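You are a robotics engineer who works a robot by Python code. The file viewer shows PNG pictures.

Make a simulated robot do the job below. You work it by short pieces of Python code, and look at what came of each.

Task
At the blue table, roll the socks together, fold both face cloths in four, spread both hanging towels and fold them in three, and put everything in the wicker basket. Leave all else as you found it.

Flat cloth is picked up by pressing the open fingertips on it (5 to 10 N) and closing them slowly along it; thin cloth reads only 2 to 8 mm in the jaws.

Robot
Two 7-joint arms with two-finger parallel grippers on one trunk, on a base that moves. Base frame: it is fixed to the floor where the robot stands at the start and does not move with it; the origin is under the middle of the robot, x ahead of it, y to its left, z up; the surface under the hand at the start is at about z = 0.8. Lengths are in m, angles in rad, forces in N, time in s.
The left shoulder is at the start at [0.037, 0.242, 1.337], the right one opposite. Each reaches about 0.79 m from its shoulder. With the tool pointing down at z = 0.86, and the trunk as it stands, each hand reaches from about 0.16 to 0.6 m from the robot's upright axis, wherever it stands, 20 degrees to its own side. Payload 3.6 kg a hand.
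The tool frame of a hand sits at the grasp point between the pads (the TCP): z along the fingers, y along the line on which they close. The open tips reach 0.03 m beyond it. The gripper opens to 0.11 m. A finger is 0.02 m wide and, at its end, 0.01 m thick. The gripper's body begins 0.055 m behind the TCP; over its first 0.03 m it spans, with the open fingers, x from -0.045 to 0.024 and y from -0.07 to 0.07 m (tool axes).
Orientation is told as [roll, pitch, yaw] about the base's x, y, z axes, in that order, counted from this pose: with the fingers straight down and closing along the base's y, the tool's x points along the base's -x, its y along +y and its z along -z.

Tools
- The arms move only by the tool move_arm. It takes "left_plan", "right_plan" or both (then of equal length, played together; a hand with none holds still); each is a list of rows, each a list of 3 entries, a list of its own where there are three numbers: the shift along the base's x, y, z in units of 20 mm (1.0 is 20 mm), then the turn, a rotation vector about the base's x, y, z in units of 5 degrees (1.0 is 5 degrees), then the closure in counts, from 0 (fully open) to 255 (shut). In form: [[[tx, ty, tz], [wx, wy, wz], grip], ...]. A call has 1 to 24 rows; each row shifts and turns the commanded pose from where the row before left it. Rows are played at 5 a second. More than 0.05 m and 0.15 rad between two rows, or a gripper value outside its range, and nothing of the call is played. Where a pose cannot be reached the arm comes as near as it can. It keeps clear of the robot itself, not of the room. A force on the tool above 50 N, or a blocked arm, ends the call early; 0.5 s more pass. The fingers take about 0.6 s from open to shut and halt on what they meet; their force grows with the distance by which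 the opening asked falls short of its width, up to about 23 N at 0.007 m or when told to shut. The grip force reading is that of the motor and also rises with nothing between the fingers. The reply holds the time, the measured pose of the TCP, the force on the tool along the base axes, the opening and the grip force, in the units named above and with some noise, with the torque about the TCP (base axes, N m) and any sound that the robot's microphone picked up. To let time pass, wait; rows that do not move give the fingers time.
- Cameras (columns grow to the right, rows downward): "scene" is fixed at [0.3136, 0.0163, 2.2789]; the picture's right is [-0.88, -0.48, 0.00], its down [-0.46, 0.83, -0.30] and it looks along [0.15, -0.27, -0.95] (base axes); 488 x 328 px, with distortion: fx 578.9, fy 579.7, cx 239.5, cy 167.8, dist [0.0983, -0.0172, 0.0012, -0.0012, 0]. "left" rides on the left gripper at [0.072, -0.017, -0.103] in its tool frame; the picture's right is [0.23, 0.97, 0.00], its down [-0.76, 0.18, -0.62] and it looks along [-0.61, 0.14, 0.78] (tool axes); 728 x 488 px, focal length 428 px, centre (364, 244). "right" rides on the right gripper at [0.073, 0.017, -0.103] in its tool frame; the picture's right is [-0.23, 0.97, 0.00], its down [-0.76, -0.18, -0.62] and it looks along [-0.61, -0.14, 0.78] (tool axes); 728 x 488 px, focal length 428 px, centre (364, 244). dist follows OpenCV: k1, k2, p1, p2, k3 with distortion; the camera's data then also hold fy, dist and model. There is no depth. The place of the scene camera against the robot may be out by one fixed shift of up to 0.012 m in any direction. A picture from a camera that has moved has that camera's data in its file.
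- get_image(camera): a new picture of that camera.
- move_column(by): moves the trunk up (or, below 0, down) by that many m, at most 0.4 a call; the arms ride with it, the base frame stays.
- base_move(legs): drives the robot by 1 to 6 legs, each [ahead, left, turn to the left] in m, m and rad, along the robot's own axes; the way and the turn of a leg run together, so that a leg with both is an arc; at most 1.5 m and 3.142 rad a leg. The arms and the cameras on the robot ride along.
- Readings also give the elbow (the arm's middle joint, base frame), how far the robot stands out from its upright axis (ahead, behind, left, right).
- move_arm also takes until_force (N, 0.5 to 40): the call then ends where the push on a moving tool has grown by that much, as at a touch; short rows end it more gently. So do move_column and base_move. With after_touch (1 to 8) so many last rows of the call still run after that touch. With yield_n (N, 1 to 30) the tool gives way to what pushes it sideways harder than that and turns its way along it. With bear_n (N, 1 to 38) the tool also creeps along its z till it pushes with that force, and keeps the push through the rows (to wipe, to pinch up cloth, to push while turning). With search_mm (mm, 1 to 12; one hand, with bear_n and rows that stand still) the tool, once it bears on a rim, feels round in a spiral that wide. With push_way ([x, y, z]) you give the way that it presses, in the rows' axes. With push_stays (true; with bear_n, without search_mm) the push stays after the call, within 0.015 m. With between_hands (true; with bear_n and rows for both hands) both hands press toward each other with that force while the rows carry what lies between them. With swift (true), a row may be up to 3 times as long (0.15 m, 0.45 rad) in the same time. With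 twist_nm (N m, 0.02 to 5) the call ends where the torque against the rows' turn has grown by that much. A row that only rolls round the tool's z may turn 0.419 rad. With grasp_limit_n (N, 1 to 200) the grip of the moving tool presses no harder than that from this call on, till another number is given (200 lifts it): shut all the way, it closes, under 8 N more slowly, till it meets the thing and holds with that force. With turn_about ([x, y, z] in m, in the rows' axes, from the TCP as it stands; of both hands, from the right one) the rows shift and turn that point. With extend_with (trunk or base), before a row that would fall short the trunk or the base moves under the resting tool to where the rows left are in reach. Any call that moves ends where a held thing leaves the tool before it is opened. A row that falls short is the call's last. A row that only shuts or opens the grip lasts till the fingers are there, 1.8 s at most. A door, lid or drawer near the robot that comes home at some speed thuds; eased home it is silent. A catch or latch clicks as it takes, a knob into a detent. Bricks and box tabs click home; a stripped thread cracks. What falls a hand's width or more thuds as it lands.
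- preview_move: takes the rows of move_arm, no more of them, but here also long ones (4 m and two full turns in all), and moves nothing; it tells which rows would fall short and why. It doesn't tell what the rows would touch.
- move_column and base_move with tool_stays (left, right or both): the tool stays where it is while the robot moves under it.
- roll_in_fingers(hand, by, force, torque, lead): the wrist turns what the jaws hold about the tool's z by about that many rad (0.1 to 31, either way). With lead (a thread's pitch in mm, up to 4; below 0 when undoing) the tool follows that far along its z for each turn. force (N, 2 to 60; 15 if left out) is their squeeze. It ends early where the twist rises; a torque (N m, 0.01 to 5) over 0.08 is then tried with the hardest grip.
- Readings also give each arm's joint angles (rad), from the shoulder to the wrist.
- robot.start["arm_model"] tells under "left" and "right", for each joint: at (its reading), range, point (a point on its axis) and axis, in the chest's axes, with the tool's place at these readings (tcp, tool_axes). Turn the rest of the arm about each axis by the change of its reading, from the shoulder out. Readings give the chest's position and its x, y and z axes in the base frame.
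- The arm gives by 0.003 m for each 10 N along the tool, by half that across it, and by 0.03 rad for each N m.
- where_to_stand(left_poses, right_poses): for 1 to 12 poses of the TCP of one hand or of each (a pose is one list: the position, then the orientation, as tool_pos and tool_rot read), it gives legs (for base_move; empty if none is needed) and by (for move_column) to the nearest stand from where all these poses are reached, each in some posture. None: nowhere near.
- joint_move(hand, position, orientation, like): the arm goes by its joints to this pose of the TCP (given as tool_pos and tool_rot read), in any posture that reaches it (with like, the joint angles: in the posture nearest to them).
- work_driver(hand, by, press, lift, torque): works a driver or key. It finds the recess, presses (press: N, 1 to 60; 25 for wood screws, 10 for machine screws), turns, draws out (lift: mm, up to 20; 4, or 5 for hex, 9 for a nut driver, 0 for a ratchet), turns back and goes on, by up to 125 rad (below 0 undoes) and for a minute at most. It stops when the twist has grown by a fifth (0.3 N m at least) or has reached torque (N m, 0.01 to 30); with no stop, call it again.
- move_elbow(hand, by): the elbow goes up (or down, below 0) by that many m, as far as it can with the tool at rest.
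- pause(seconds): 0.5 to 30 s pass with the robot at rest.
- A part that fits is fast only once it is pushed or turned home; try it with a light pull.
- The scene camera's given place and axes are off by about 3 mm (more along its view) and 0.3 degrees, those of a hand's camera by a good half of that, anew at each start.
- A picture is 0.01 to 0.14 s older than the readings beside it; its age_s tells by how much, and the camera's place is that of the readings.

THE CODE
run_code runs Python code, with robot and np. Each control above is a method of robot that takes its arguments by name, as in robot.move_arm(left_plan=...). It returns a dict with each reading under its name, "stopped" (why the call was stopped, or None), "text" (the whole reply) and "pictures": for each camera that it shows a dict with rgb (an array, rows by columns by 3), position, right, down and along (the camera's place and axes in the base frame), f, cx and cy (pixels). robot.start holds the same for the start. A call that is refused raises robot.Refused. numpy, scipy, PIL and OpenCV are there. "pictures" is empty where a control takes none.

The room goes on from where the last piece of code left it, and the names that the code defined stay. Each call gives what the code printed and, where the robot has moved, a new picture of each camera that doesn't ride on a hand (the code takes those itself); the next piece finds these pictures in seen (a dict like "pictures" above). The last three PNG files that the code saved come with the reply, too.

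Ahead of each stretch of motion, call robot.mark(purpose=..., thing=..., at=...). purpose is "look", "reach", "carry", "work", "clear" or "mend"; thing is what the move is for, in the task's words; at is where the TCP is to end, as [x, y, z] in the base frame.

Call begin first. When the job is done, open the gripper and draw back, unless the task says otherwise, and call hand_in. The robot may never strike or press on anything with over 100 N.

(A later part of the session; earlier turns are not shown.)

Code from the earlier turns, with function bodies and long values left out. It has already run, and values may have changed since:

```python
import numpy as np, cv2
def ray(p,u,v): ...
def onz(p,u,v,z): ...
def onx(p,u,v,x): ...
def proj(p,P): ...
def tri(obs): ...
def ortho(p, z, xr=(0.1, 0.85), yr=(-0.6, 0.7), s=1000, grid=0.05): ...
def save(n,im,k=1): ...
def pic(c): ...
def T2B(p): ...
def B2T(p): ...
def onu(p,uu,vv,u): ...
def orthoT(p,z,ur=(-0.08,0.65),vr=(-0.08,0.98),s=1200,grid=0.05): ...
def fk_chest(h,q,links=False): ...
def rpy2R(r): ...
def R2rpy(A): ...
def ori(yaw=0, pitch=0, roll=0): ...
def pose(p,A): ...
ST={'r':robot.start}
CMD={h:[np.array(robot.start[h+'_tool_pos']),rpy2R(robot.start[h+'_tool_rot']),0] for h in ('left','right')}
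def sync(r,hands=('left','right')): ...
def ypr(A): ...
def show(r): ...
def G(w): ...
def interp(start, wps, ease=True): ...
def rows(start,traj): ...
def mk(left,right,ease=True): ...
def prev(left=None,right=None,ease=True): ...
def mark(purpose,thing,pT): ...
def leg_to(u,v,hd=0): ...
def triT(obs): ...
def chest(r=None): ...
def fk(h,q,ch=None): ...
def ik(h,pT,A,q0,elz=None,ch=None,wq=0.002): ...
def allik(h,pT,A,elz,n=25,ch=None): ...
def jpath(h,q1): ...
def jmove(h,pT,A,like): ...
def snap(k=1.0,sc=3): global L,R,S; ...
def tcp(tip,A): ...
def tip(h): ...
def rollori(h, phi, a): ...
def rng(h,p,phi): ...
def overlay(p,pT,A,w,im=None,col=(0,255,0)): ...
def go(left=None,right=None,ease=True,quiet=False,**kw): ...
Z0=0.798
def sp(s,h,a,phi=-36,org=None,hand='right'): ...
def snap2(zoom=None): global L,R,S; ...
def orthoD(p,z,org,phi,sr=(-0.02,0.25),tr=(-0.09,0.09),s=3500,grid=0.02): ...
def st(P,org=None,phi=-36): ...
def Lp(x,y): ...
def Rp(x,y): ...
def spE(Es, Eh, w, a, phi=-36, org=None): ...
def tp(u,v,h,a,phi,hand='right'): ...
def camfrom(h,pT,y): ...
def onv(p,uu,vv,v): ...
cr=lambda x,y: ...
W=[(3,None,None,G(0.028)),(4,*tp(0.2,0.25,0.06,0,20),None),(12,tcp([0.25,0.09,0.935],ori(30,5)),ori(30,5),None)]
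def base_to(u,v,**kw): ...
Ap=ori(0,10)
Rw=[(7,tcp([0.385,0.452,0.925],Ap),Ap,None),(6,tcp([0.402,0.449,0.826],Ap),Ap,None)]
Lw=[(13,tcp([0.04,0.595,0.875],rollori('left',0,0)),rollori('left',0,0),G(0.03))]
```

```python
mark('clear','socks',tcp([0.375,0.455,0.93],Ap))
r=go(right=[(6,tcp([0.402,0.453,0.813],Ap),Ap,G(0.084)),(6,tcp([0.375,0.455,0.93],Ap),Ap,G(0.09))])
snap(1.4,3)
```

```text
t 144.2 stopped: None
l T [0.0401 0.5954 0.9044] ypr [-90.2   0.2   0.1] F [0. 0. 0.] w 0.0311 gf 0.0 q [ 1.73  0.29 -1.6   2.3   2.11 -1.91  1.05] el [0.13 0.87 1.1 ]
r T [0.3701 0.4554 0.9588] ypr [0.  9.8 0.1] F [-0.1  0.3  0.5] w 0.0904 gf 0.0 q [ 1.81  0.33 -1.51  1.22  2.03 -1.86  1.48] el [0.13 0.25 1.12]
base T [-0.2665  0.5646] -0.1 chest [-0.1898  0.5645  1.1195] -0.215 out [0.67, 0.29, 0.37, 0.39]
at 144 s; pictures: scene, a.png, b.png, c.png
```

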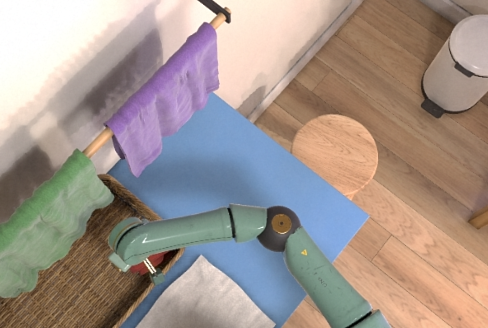

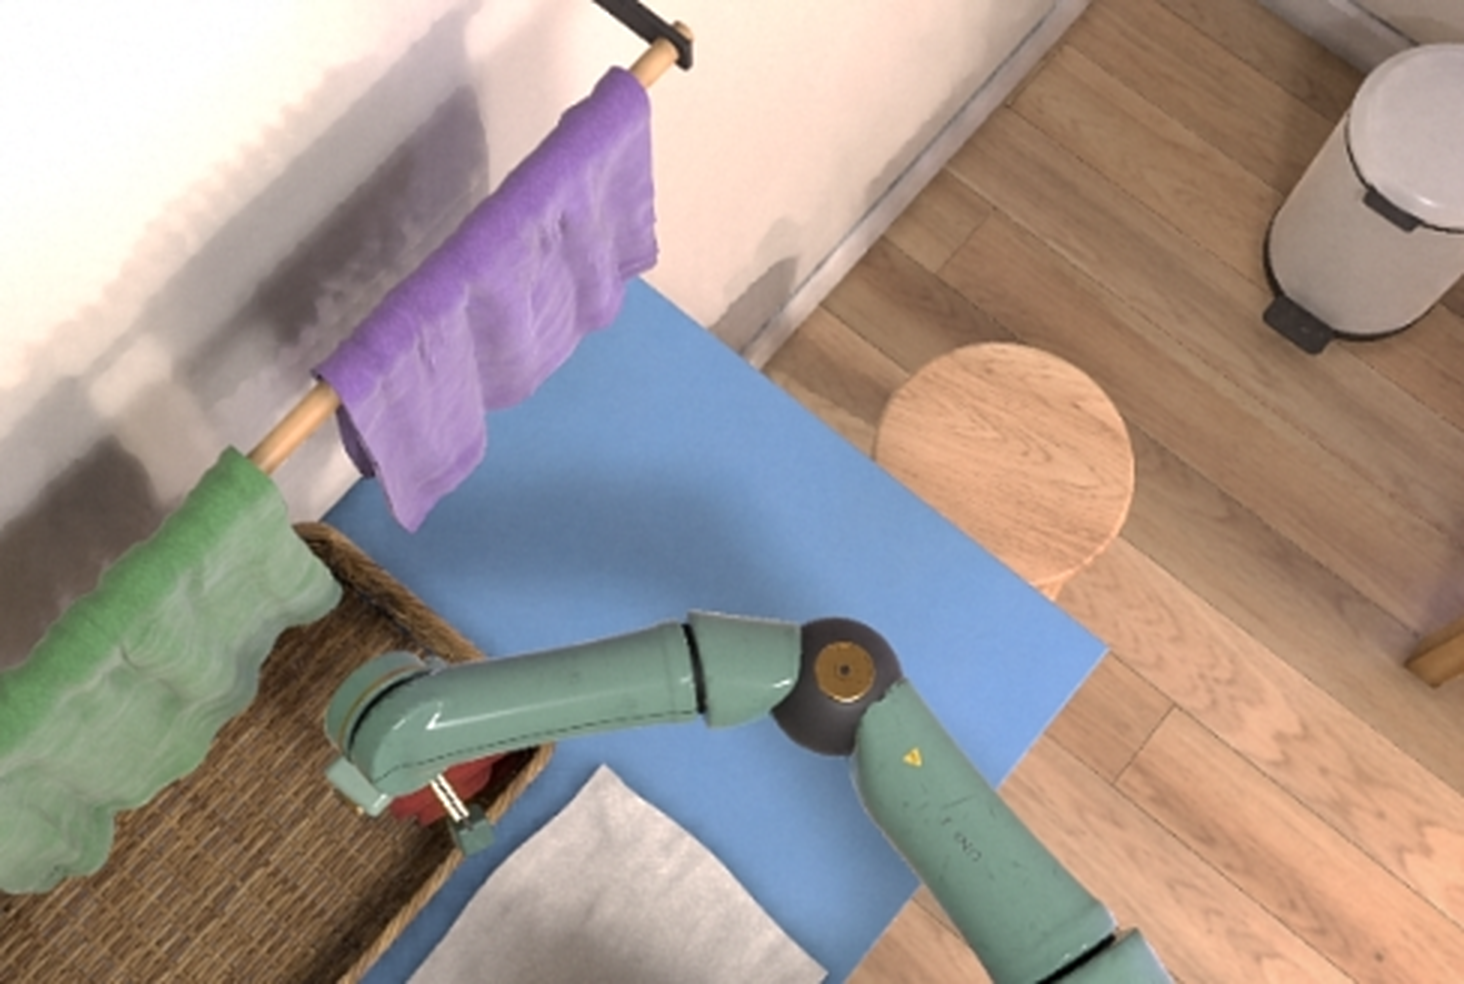

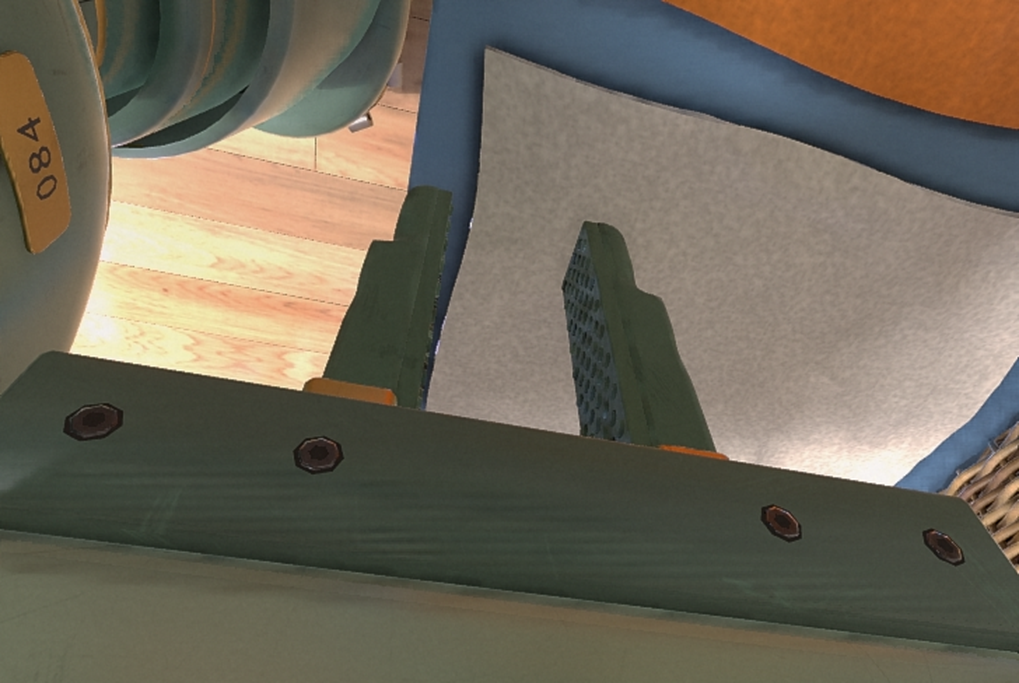

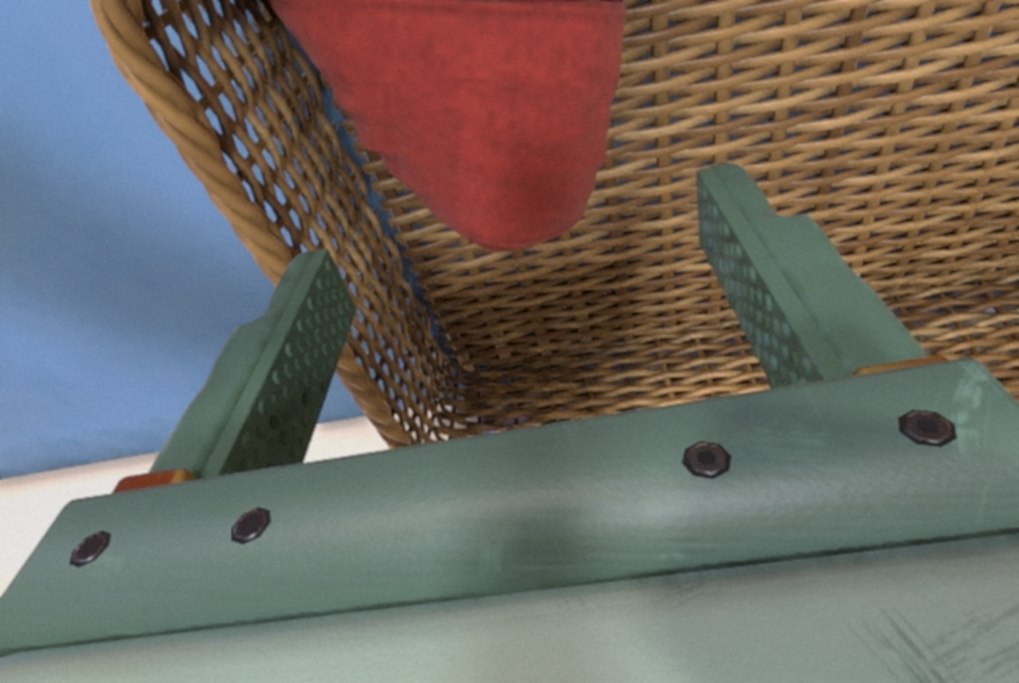

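```python
A0r=rollori('right',0,0); A0l=rollori('left',0,0)
mark('reach','white face cloth',tcp([0.04,0.39,0.86],A0r))
r=go(right=[(5,tcp([0.27,0.43,0.94],ori(22,8)),ori(22,8),G(0.07))],quiet=True)
Rs=pic('right'); save('a',Rs['rgb'][::-1,::-1].copy(),1.5)
r=go(right=[(10,tcp([0.04,0.39,0.86],A0r),A0r,G(0.03))])
S,L,R=pic('scene'),pic('left'),pic('right')
save('b',np.hstack([orthoT(L,0.801,(-0.02,0.3),(0.33,0.68),2000,0.02),orthoT(R,0.801,(-0.02,0.3),(0.33,0.68),2000,0.02)]))
save('c',orthoT(S,0.83,(0.0,0.6),(0.25,0.7),1800))
```

```text
OFF right [0.0254 0.0046 0.0083]
NOTE ['right hand out of reach, approached as far as the arm can: row 9 (row 9: joint 4 at its end (1 is at the shoulder); short by 0.02 m and 0.122 rad)']
t 148.1 stopped: None
l T [0.04   0.5954 0.9045] ypr [-90.2   0.2   0.1] F [-0.1 -0.1  0. ] w 0.0311 gf 0.0 q [ 1.73  0.29 -1.6   2.3   2.11 -1.91  1.05] el [0.13 0.87 1.1 ]
r T [0.0654 0.3946 0.8983] ypr [76.6  1.5 -0.7] F [-0.8 -0.2  0. ] w 0.0344 gf 0.1 q [ 1.62  0.88 -1.52  2.51  2.06 -1.94  0.92] el [0.05 0.1  1.08]
base T [-0.2665  0.5646] -0.1 chest [-0.19    0.5645  1.1195] -0.215 out [0.47, 0.29, 0.37, 0.53]
at 148 s; pictures: scene, a.png, b.png, c.png
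```

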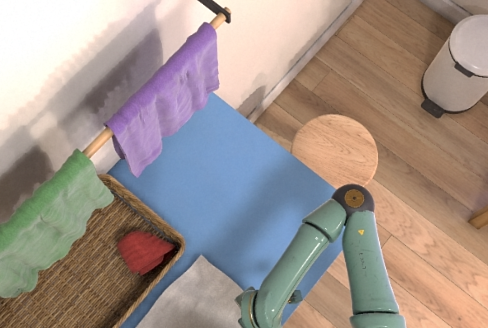

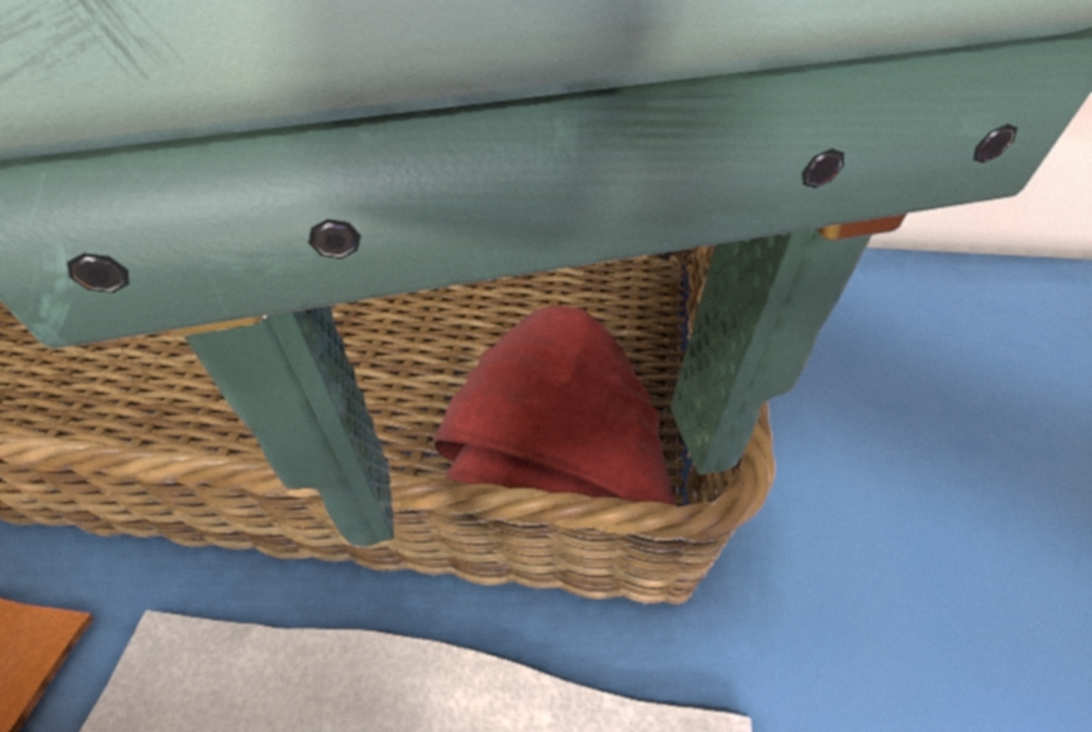

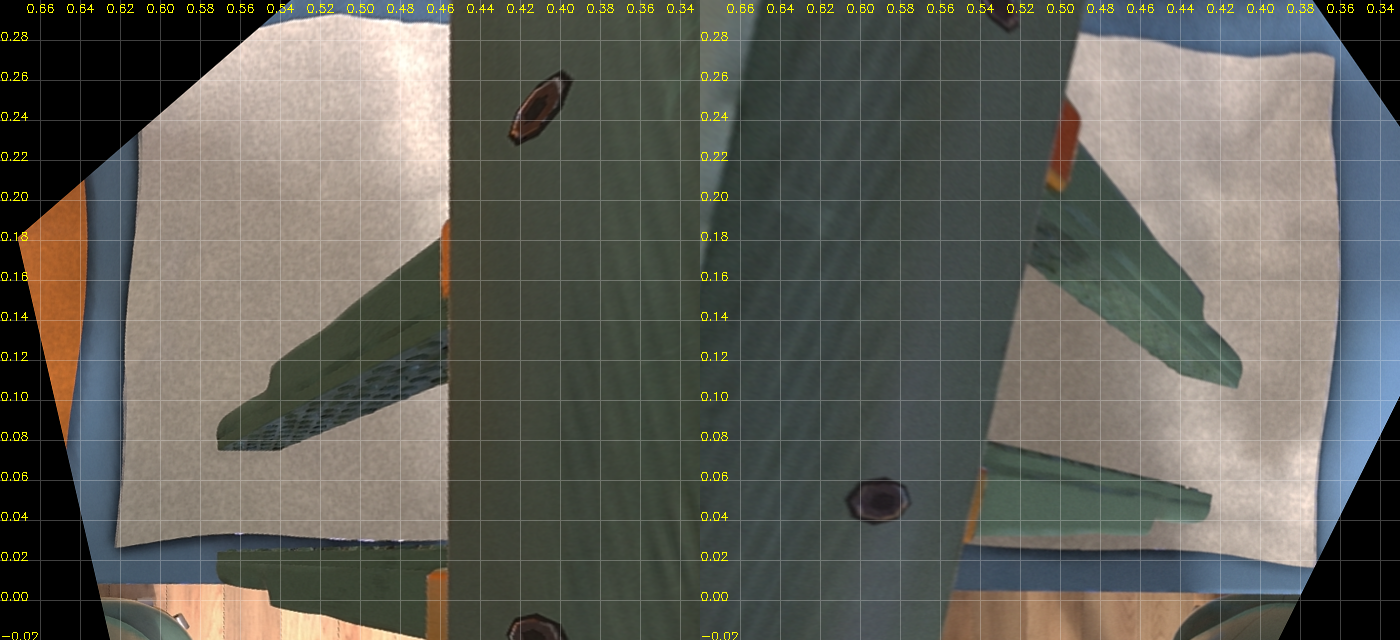

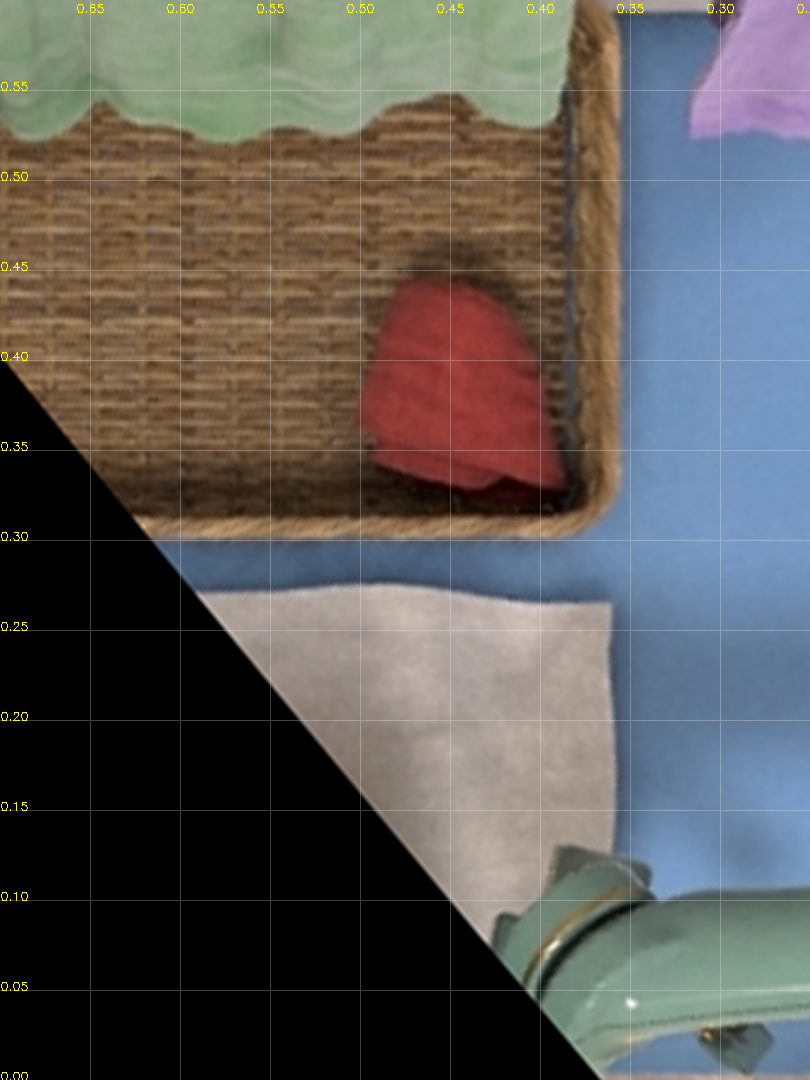

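```python
sync(ST['r']); CMD['right'][2]=G(0.0344)
r=robot.move_column(by=0.06,tool_stays='both'); sync(r); show(r)
def pinchpose(h,edge,phi,w,a,hgt):
    # outer finger 3 mm outside the edge point, inner finger on the cloth; phi points into the cloth
    d=np.array([np.cos(np.radians(phi)),np.sin(np.radians(phi)),0]); A=rollori(h,phi,a)
    return tcp(np.array([edge[0],edge[1],Z0+hgt])+d*(w/2-0.003),A),A,G(w)
eL,eR=[0.030,0.599],[0.0185,0.394]
Lw=[(5,*pinchpose('left',eL,0,0.028,3,0.025))]; Rw=[(5,*pinchpose('right',eR,0,0.028,3,0.025))]
r=prev(Lw,Rw)
if 'every row' in r['text']:
    r=go(Lw,Rw)
    L,R=pic('left'),pic('right')
    save('a',np.hstack([overlay(L,*pinchpose('left',eL,0,0.028,3,0.002)[:2],0.028)[:330,150:580],overlay(R,*pinchpose('right',eR,0,0.028,3,0.002)[:2],0.028)[:330,150:580]]),1.8)
```

```text
t 149.8 stopped: None
l T [0.04   0.5953 0.9041] ypr [-90.2   0.1   0.1] F [ 0.2 -0.2  0. ] w 0.0311 gf 0.1 q [ 1.51  0.32 -1.68  2.2   1.9  -1.89  0.92] el [0.1  0.88 1.11]
r T [0.0663 0.3955 0.8978] ypr [76.6  1.4 -0.7] F [-0.6  0.2  0.3] w 0.0344 gf 0.0 q [ 1.37  0.86 -1.54  2.38  1.82 -1.88  0.79] el [0.02 0.1  1.1 ]
base T [-0.2664  0.5646] -0.1 chest [-0.211   0.5643  1.1786] -0.156 out [0.44, 0.29, 0.37, 0.52]
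left rows 5 max step 0.015 0.01
right rows 5 max step 0.017 0.047
(every 1) every row is in reach
t 151.5 stopped: None
l T [0.0389 0.5983 0.8541] ypr [-89.9  -0.1   3. ] F [ 0.  -0.2  0. ] w 0.028 gf 0.1 q [ 1.4   0.32 -1.76  2.17  1.69 -1.86  0.92] el [0.09 0.88 1.07]
r T [0.0278 0.3942 0.8531] ypr [89.6  0.1 -2.6] F [-0.4 -0.1  0.2] w 0.0286 gf 0.0 q [ 1.22  0.86 -1.62  2.45  1.57 -1.88  0.65] el [0.01 0.11 1.06]
base T [-0.2665  0.5646] -0.1 chest [-0.2111  0.5644  1.1786] -0.155 out [0.44, 0.29, 0.38, 0.52]
at 151 s; pictures: scene, a.png
```

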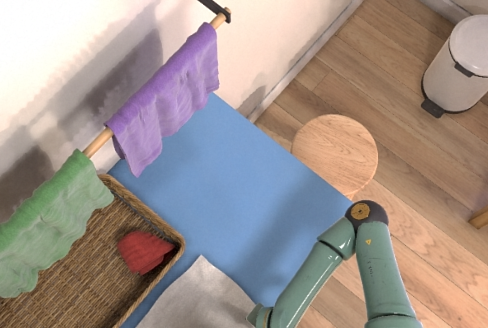

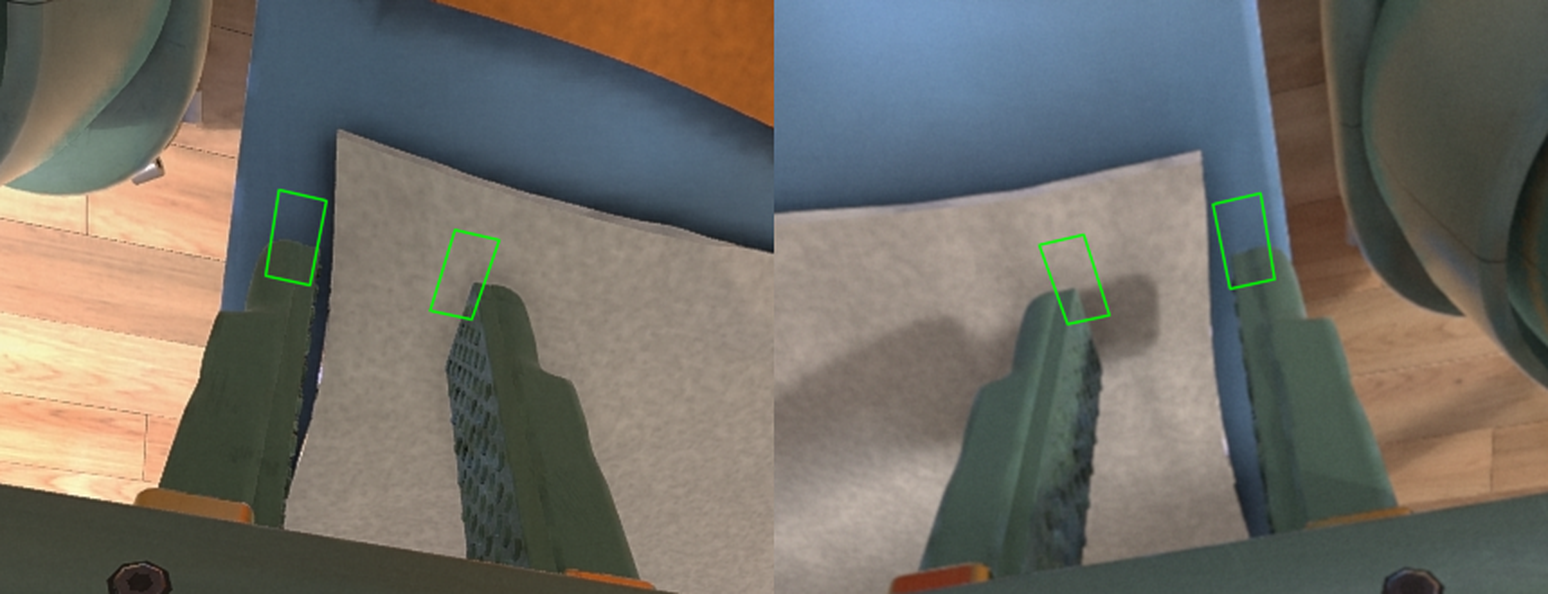

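```python
def dirv(phi): return np.array([np.cos(np.radians(phi)),np.sin(np.radians(phi)),0])
def pinch(spec,w,a,hgt,thing,force=6.5,shift=None):
    # spec: {hand:(edge,phi)}
    P={h:pinchpose(h,e,phi,w,a,hgt) for h,(e,phi) in spec.items()}
    mark('reach',thing,list(P.values())[0][0])
    go(**{h:[(3,*P[h])] for h in P},quiet=True)
    sh=(w/2-0.002) if shift is None else shift
    return go(**{h:[(2,None,None,None),(6,B2T(CMD[h][0])+sh*dirv(spec[h][1]),None,255),(3,None,None,255)] for h in P},ease=False,bear_n=force)
def hands(k=1.5):
    global S,L,R
    S,L,R=pic('scene'),pic('left'),pic('right')
    save('b',L['rgb'][::-1,::-1][100:].copy(),k); save('c',R['rgb'][::-1,::-1][100:].copy(),k)
r=pinch({'left':(eL,0),'right':(eR,0)},0.028,3,0.004,'white face cloth')
hands()
```

```text
t 155.5 stopped: None
l T [0.0506 0.5984 0.832 ] ypr [-90.1   0.    2.7] F [-1.7 -1.6  4.2] w 0.0045 gf 23.2 q [ 1.33  0.34 -1.75  2.1   1.62 -1.84  0.82] el [0.08 0.88 1.05]
r T [0.0391 0.3942 0.8311] ypr [89.7 -0.  -3. ] F [-2.4  1.1  6.3] w 0.0053 gf 4.4 q [ 1.16  0.85 -1.62  2.38  1.49 -1.83  0.57] el [0.   0.11 1.05]
base T [-0.2665  0.5646] -0.1 chest [-0.2122  0.5641  1.1796] -0.154 out [0.42, 0.29, 0.38, 0.52]
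at 156 s; pictures: scene, b.png, c.png
```

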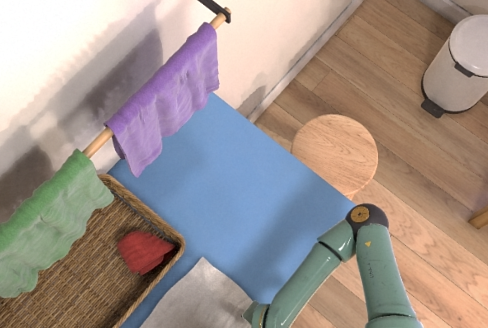

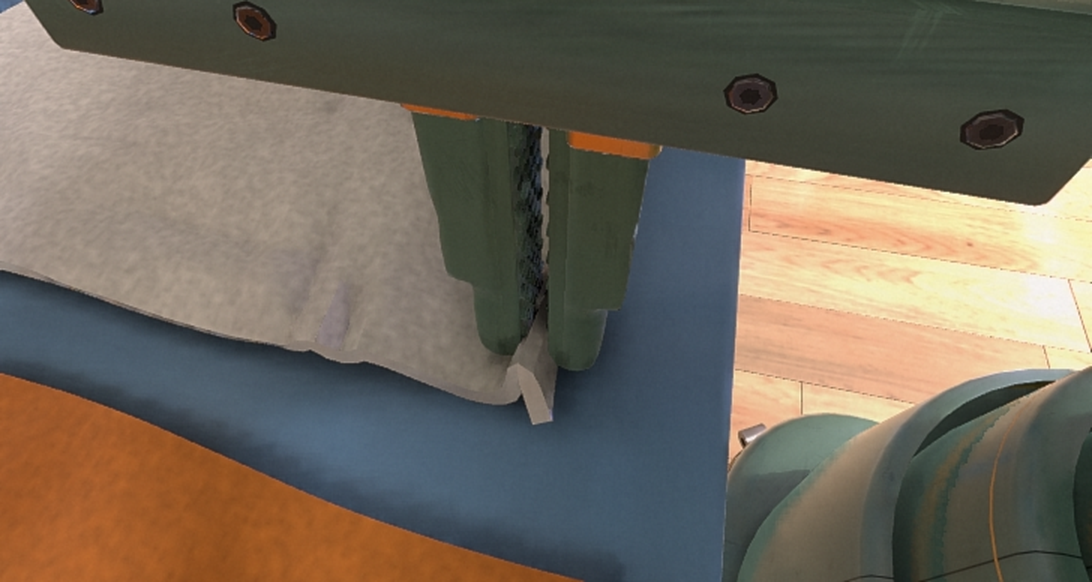

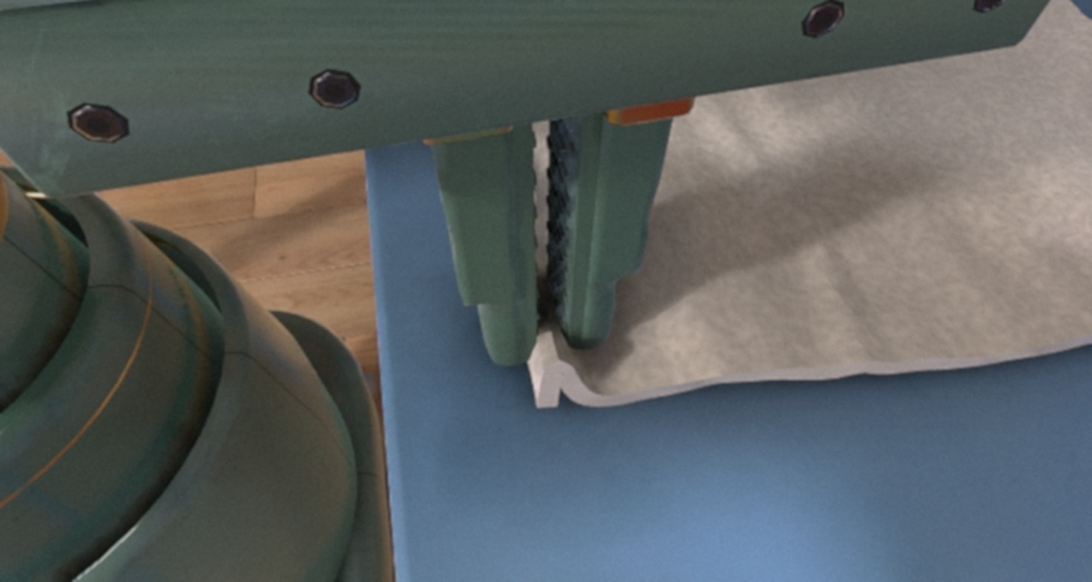

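```python
def two(vl,vr,seq,dl=0.009):
    # seq: (n,u,h,a,grip) for the right tip; the left reads dl further
    return ([(n,*tp(u+dl,vl,h,a,0,'left'),g) for n,u,h,a,g in seq],[(n,*tp(u,vr,h,a,0,'right'),g) for n,u,h,a,g in seq])
Lw,Rw=two(0.597,0.394,[(4,0.036,0.06,-6,255),(6,0.012,0.15,-20,255)])
r=prev(Lw,Rw)
if 'every row' in r['text']:
    mark('work','white face cloth',Rw[-1][1])
    r=go(Lw,Rw); hands()
    save('a',np.hstack([orthoT(p,0.802,(-0.02,0.3),(0.33,0.68),1500,0.02) for p in (L,R,S)]))
```

```text
left rows 10 max step 0.02 0.041
right rows 10 max step 0.02 0.041
(every 1) every row is in reach
t 158.7 stopped: None
l T [0.0321 0.5981 0.9735] ypr [-89.7   0.1 -19.6] F [-0.1 -1.6  0.5] w 0.0042 gf 23.3 q [ 1.64  0.35 -1.57  2.07  2.42 -1.86  0.74] el [0.11 0.89 1.15]
r T [0.0224 0.3932 0.974 ] ypr [90.4  0.2 20.2] F [-0.1  1.9  0.1] w 0.0053 gf 4.2 q [ 1.63  0.85 -1.56  2.34  2.47 -1.95  0.56] el [0.04 0.11 1.15]
base T [-0.2665  0.5646] -0.1 chest [-0.2115  0.5641  1.1795] -0.155 out [0.45, 0.29, 0.38, 0.52]
at 159 s; pictures: scene, b.png, c.png, a.png
```

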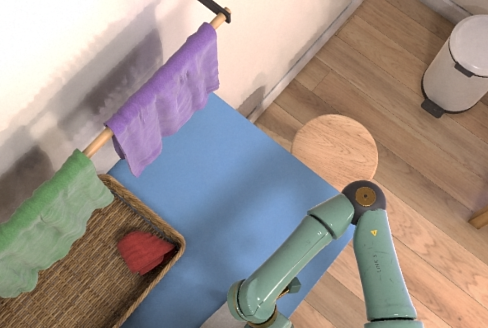

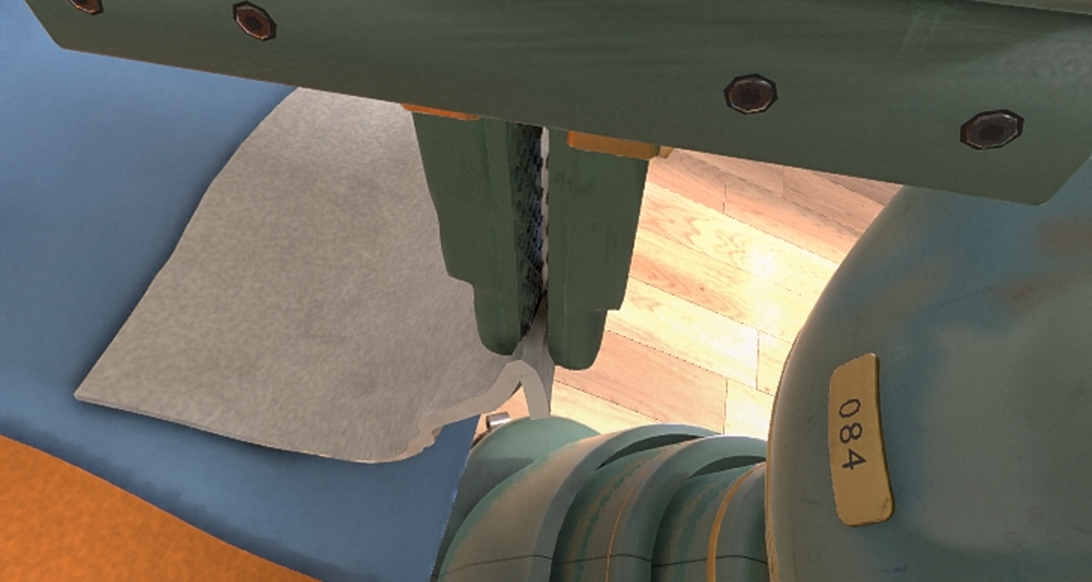

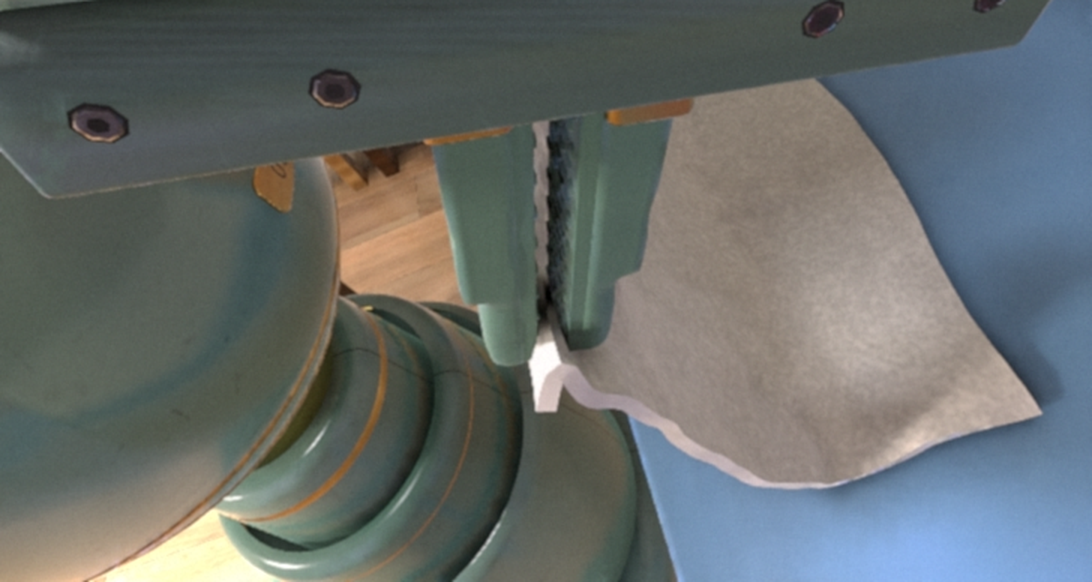

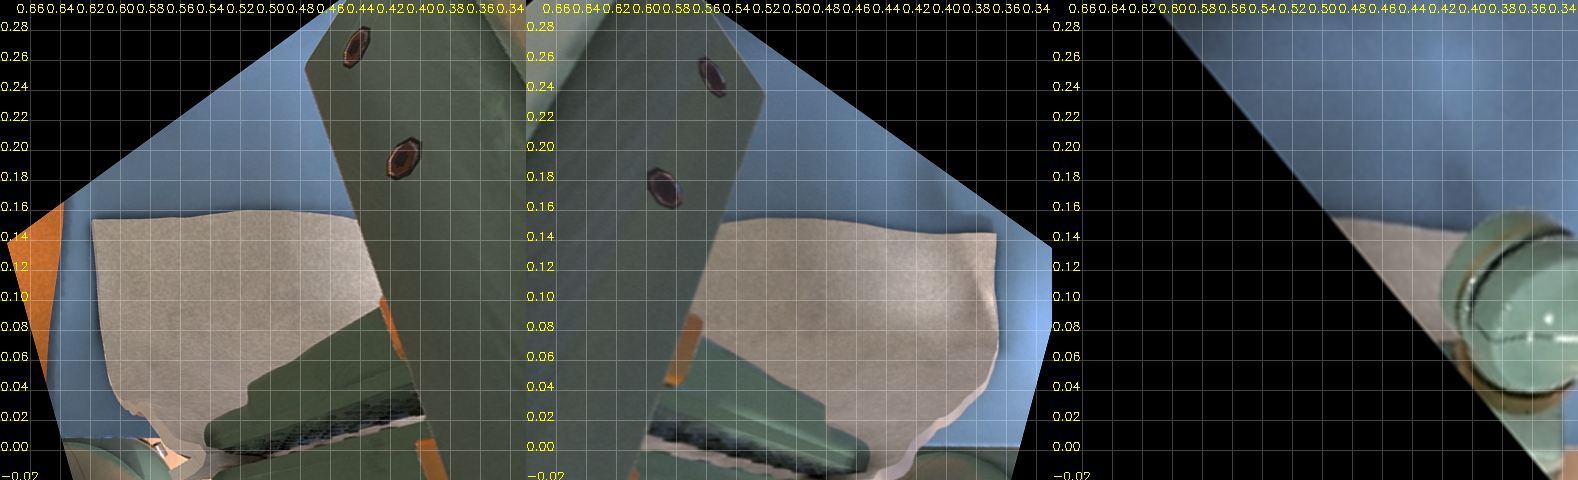

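```python
Lw,Rw=two(0.594,0.392,[(3,0.03,0.105,-26,255),(3,0.072,0.074,-34,255),(3,0.108,0.038,-39,255),(3,0.123,0.015,-40,255)],0.010)
r=prev(Lw,Rw)
if 'every row' in r['text']:
    mark('work','white face cloth',Rw[-1][1])
    r=go(Lw,Rw); hands()
```

```text
left rows 12 max step 0.021 0.047
right rows 12 max step 0.021 0.047
(every 1) every row is in reach
t 161.6 stopped: None
l T [0.1527 0.5948 0.8339] ypr [-90.   -0.4 -39.5] F [0.5 0.6 2.7] w 0.0042 gf 23.5 q [ 1.35  0.1  -1.62  1.05  2.58 -2.13  0.12] el [0.1  0.81 1.06]
r T [0.1431 0.391  0.8336] ypr [90.1 -0.  40. ] F [-0.  -0.3  0.8] w 0.0053 gf 4.5 q [ 1.36  0.52 -1.64  1.37  2.57 -2.14  0.03] el [0.07 0.19 1.07]
base T [-0.2665  0.5646] -0.1 chest [-0.2116  0.5642  1.1795] -0.154 out [0.59, 0.29, 0.31, 0.44]
at 162 s; pictures: scene, b.png, c.png
```

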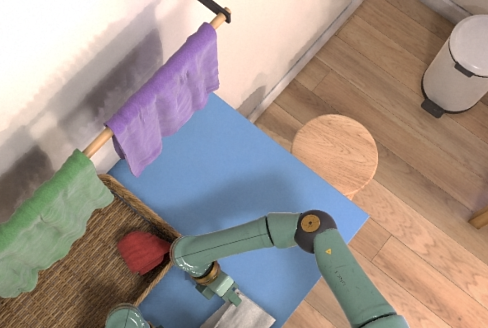

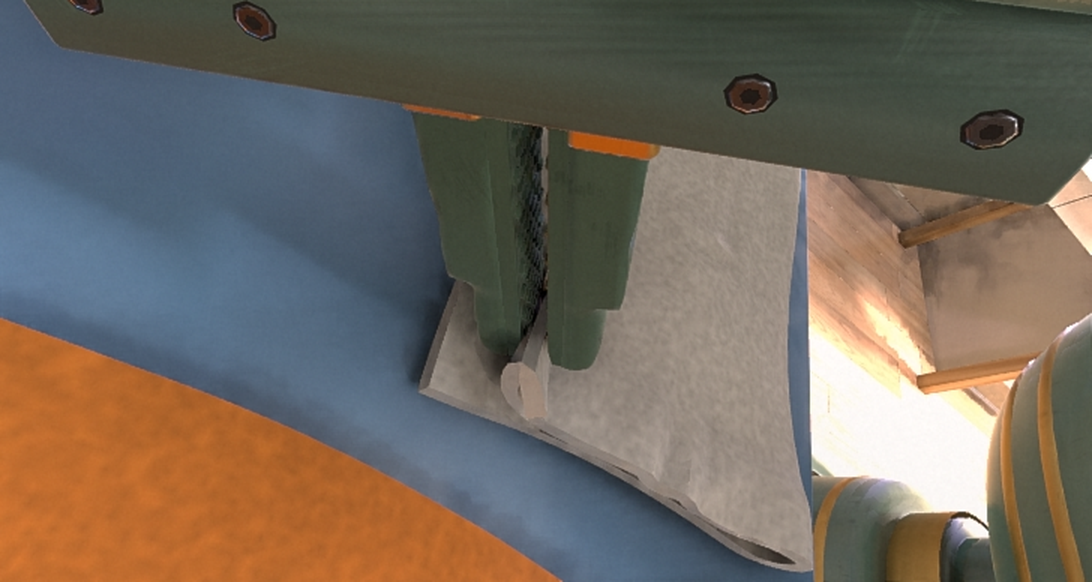

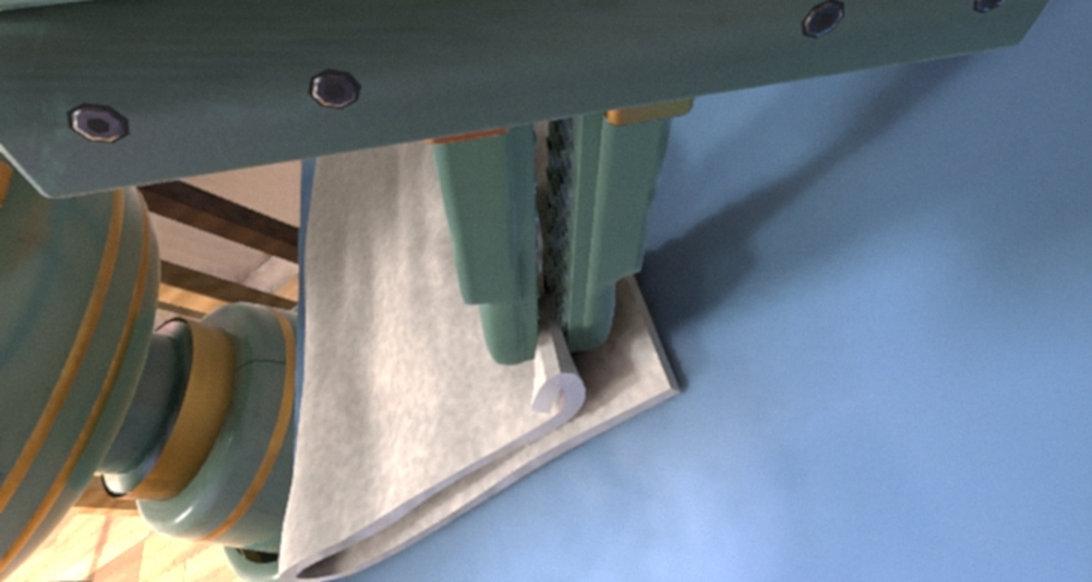

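```python
Lw,Rw=two(0.594,0.392,[(3,0.119,0.022,-38,G(0.02))],0.010)
mark('clear','white face cloth',Rw[-1][1])
r=go(Lw,Rw); hands()
```

```text
t 162.8 stopped: None
l T [0.1481 0.5948 0.8411] ypr [-90.   -0.  -37.8] F [0.3 0.6 1.1] w 0.0199 gf 0.0 q [ 1.37  0.14 -1.61  1.14  2.55 -2.09  0.15] el [0.1  0.82 1.06]
r T [0.1375 0.3917 0.8436] ypr [90.1 -0.1 38.3] F [ 0.  -0.2  0.1] w 0.0202 gf 0.0 q [ 1.36  0.56 -1.6   1.46  2.55 -2.14  0.09] el [0.07 0.18 1.07]
base T [-0.2665  0.5646] -0.1 chest [-0.2114  0.5643  1.1791] -0.155 out [0.58, 0.29, 0.32, 0.45]
at 163 s; pictures: scene, b.png, c.png
```

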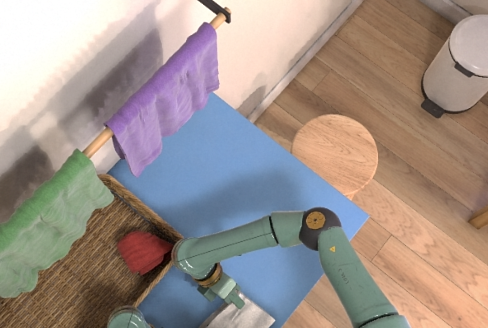

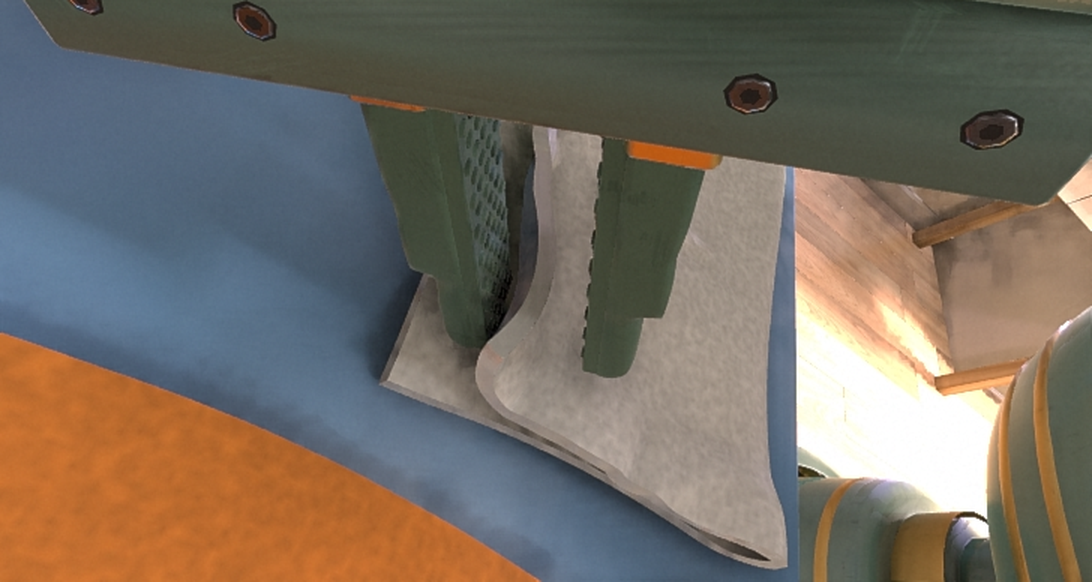

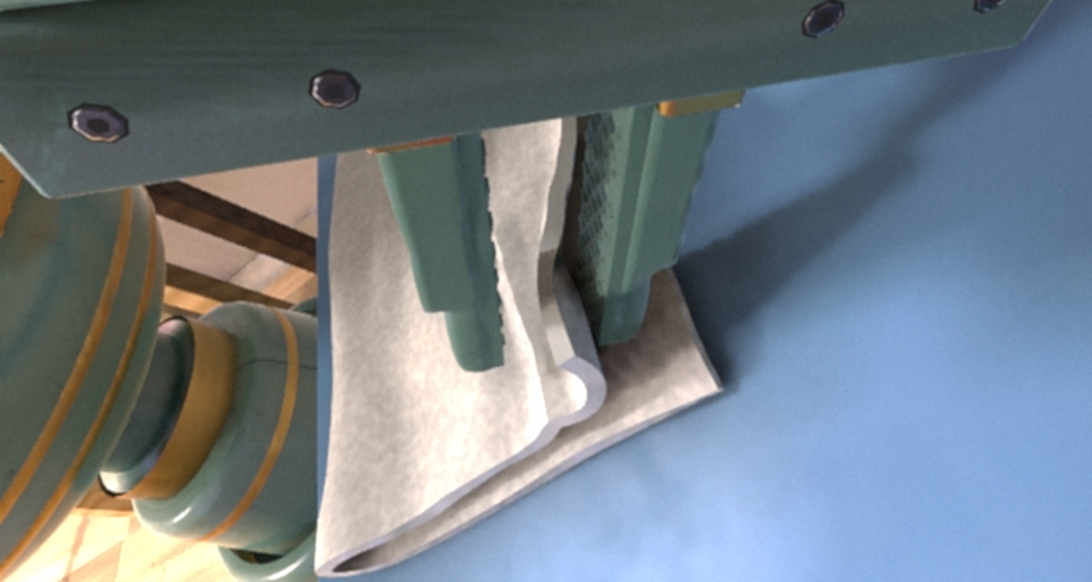

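```python
Lw,Rw=two(0.594,0.392,[(4,0.132,0.015,-12,None),(3,0.16,0.011,-4,None),(4,0.172,0.075,0,None)],0.010)
mark('work','white face cloth',Rw[-1][1])
r=go(Lw,Rw); hands()
save('a',np.hstack([orthoT(p,0.804,(-0.02,0.24),(0.33,0.68),1500,0.02) for p in (L,R,S)]))
```

```text
t 165.5 stopped: None
l T [0.1823 0.5951 0.9001] ypr [-90.   -0.1   0.1] F [-0.2 -0.2  0. ] w 0.0199 gf 0.2 q [ 1.5   0.31 -1.57  1.71  1.94 -1.87  0.43] el [0.11 0.87 1.11]
r T [0.1713 0.3919 0.9021] ypr [90.1  0.3  0.1] F [-0.1 -0.   0.1] w 0.0202 gf 0.0 q [ 1.41  0.76 -1.45  1.98  1.93 -1.9   0.26] el [0.04 0.13 1.1 ]
base T [-0.2665  0.5646] -0.1 chest [-0.211   0.5643  1.1785] -0.156 out [0.5, 0.29, 0.36, 0.5]
at 165 s; pictures: scene, b.png, c.png, a.png
```

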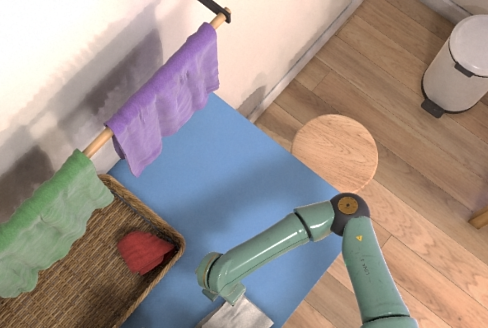

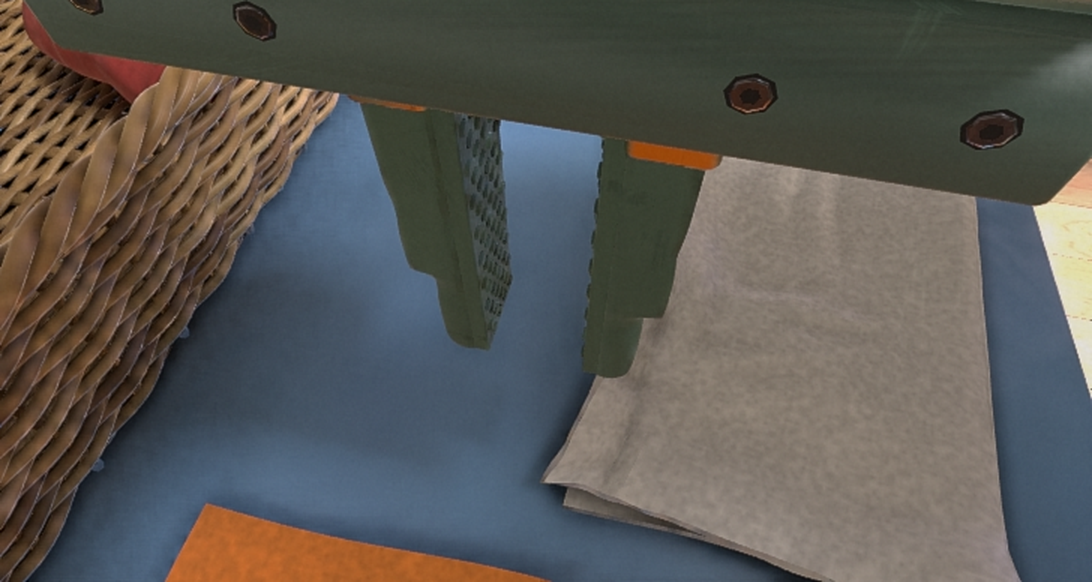

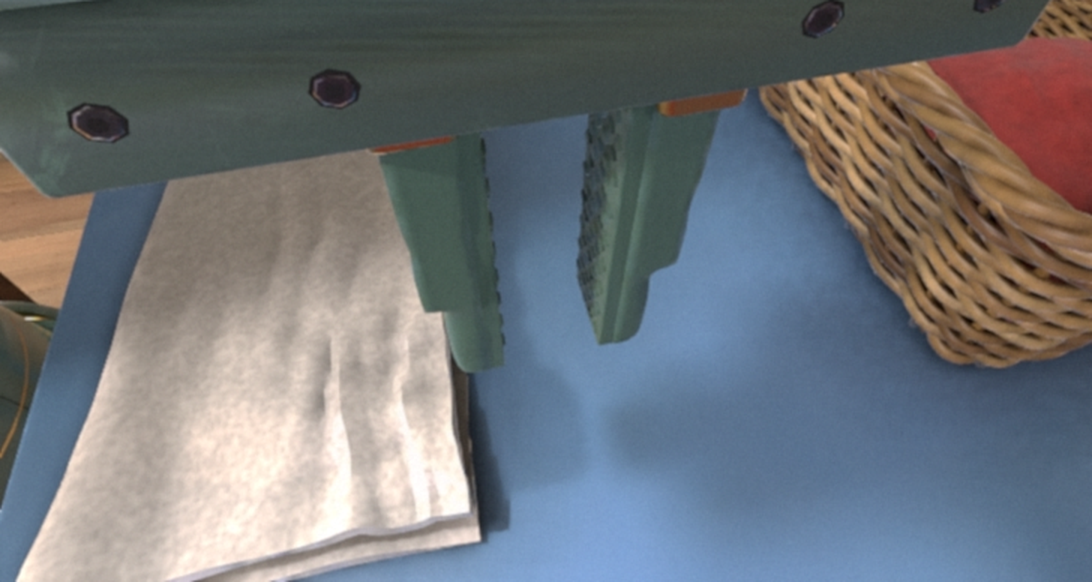

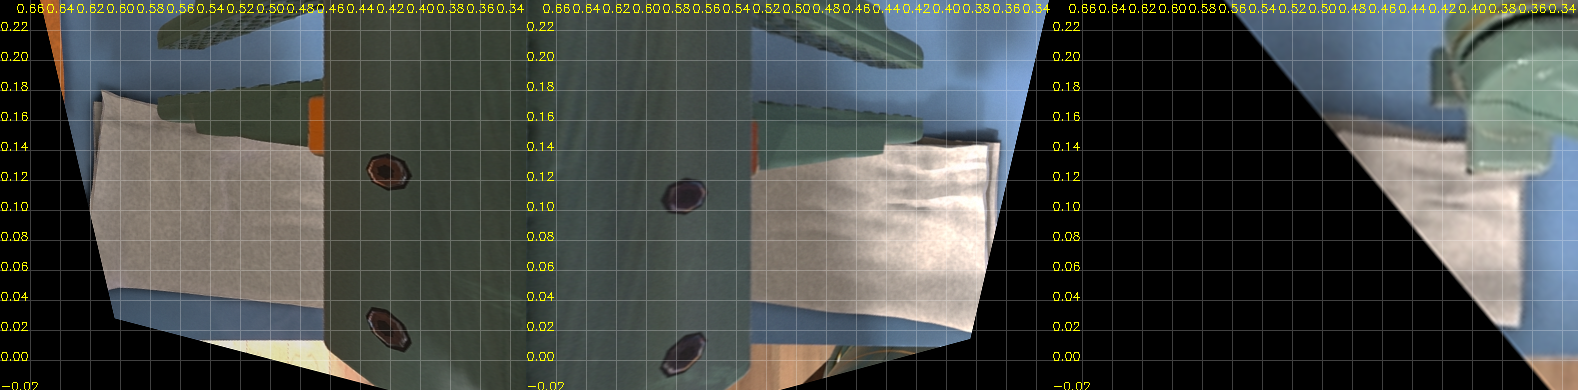

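```python
ph=-94.5; e2=[0.104,0.616]
Lw=[(12,*tp(0.06,0.865,0.09,0,0,'left'),G(0.028))]
Rw=[(9,*tp(0.115,0.57,0.07,4,-72),G(0.033)),(4,*pinchpose('right',e2,ph,0.033,6,0.04))]
Rf=[(4,*tp(0.10,0.56,0.07,-5,ph),255),(4,*tp(0.093,0.49,0.09,-22,ph),255),(4,*tp(0.087,0.41,0.04,-40,ph),255),(2,*tp(0.085,0.395,0.018,-42,ph),255)]
r=prev(Lw,Rw+Rf)
if 'every row' in r['text']:
    mark('reach','white face cloth',Rw[-1][1])
    r=go(Lw,Rw); hands()
    save('a',np.hstack([orthoT(R,0.804,(0.0,0.24),(0.5,0.72),3000,0.02),orthoT(L,0.801,(0.0,0.24),(0.68,0.92),3000,0.02)]))
    save('c',overlay(R,*pinchpose('right',e2,ph,0.033,6,0.003)[:2],0.033)[::-1,::-1][100:].copy(),1.5)
```

```text
left rows 27 max step 0.037 0.0
right rows 27 max step 0.03 0.14
(every 2) every row is in reach
t 168.8 stopped: None
l T [0.0605 0.8647 0.9187] ypr [-90.   -0.1   0.1] F [-0.1 -0.1  0. ] w 0.0288 gf 0.1 q [ 1.4   1.34 -1.5   2.42  1.88 -1.77  0.06] el [-0.1   1.1   1.15]
r T [0.1028 0.6062 0.8676] ypr [-4.6  0.  -6. ] F [-0.6 -0.   0.3] w 0.0333 gf 0.0 q [ 1.58  0.02 -1.81  1.7   1.96 -1.74  2.33] el [0.12 0.34 1.12]
base T [-0.2665  0.5646] -0.1 chest [-0.2111  0.5644  1.1789] -0.155 out [0.45, 0.29, 0.6, 0.3]
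at 169 s; pictures: scene, b.png, a.png, c.png
```

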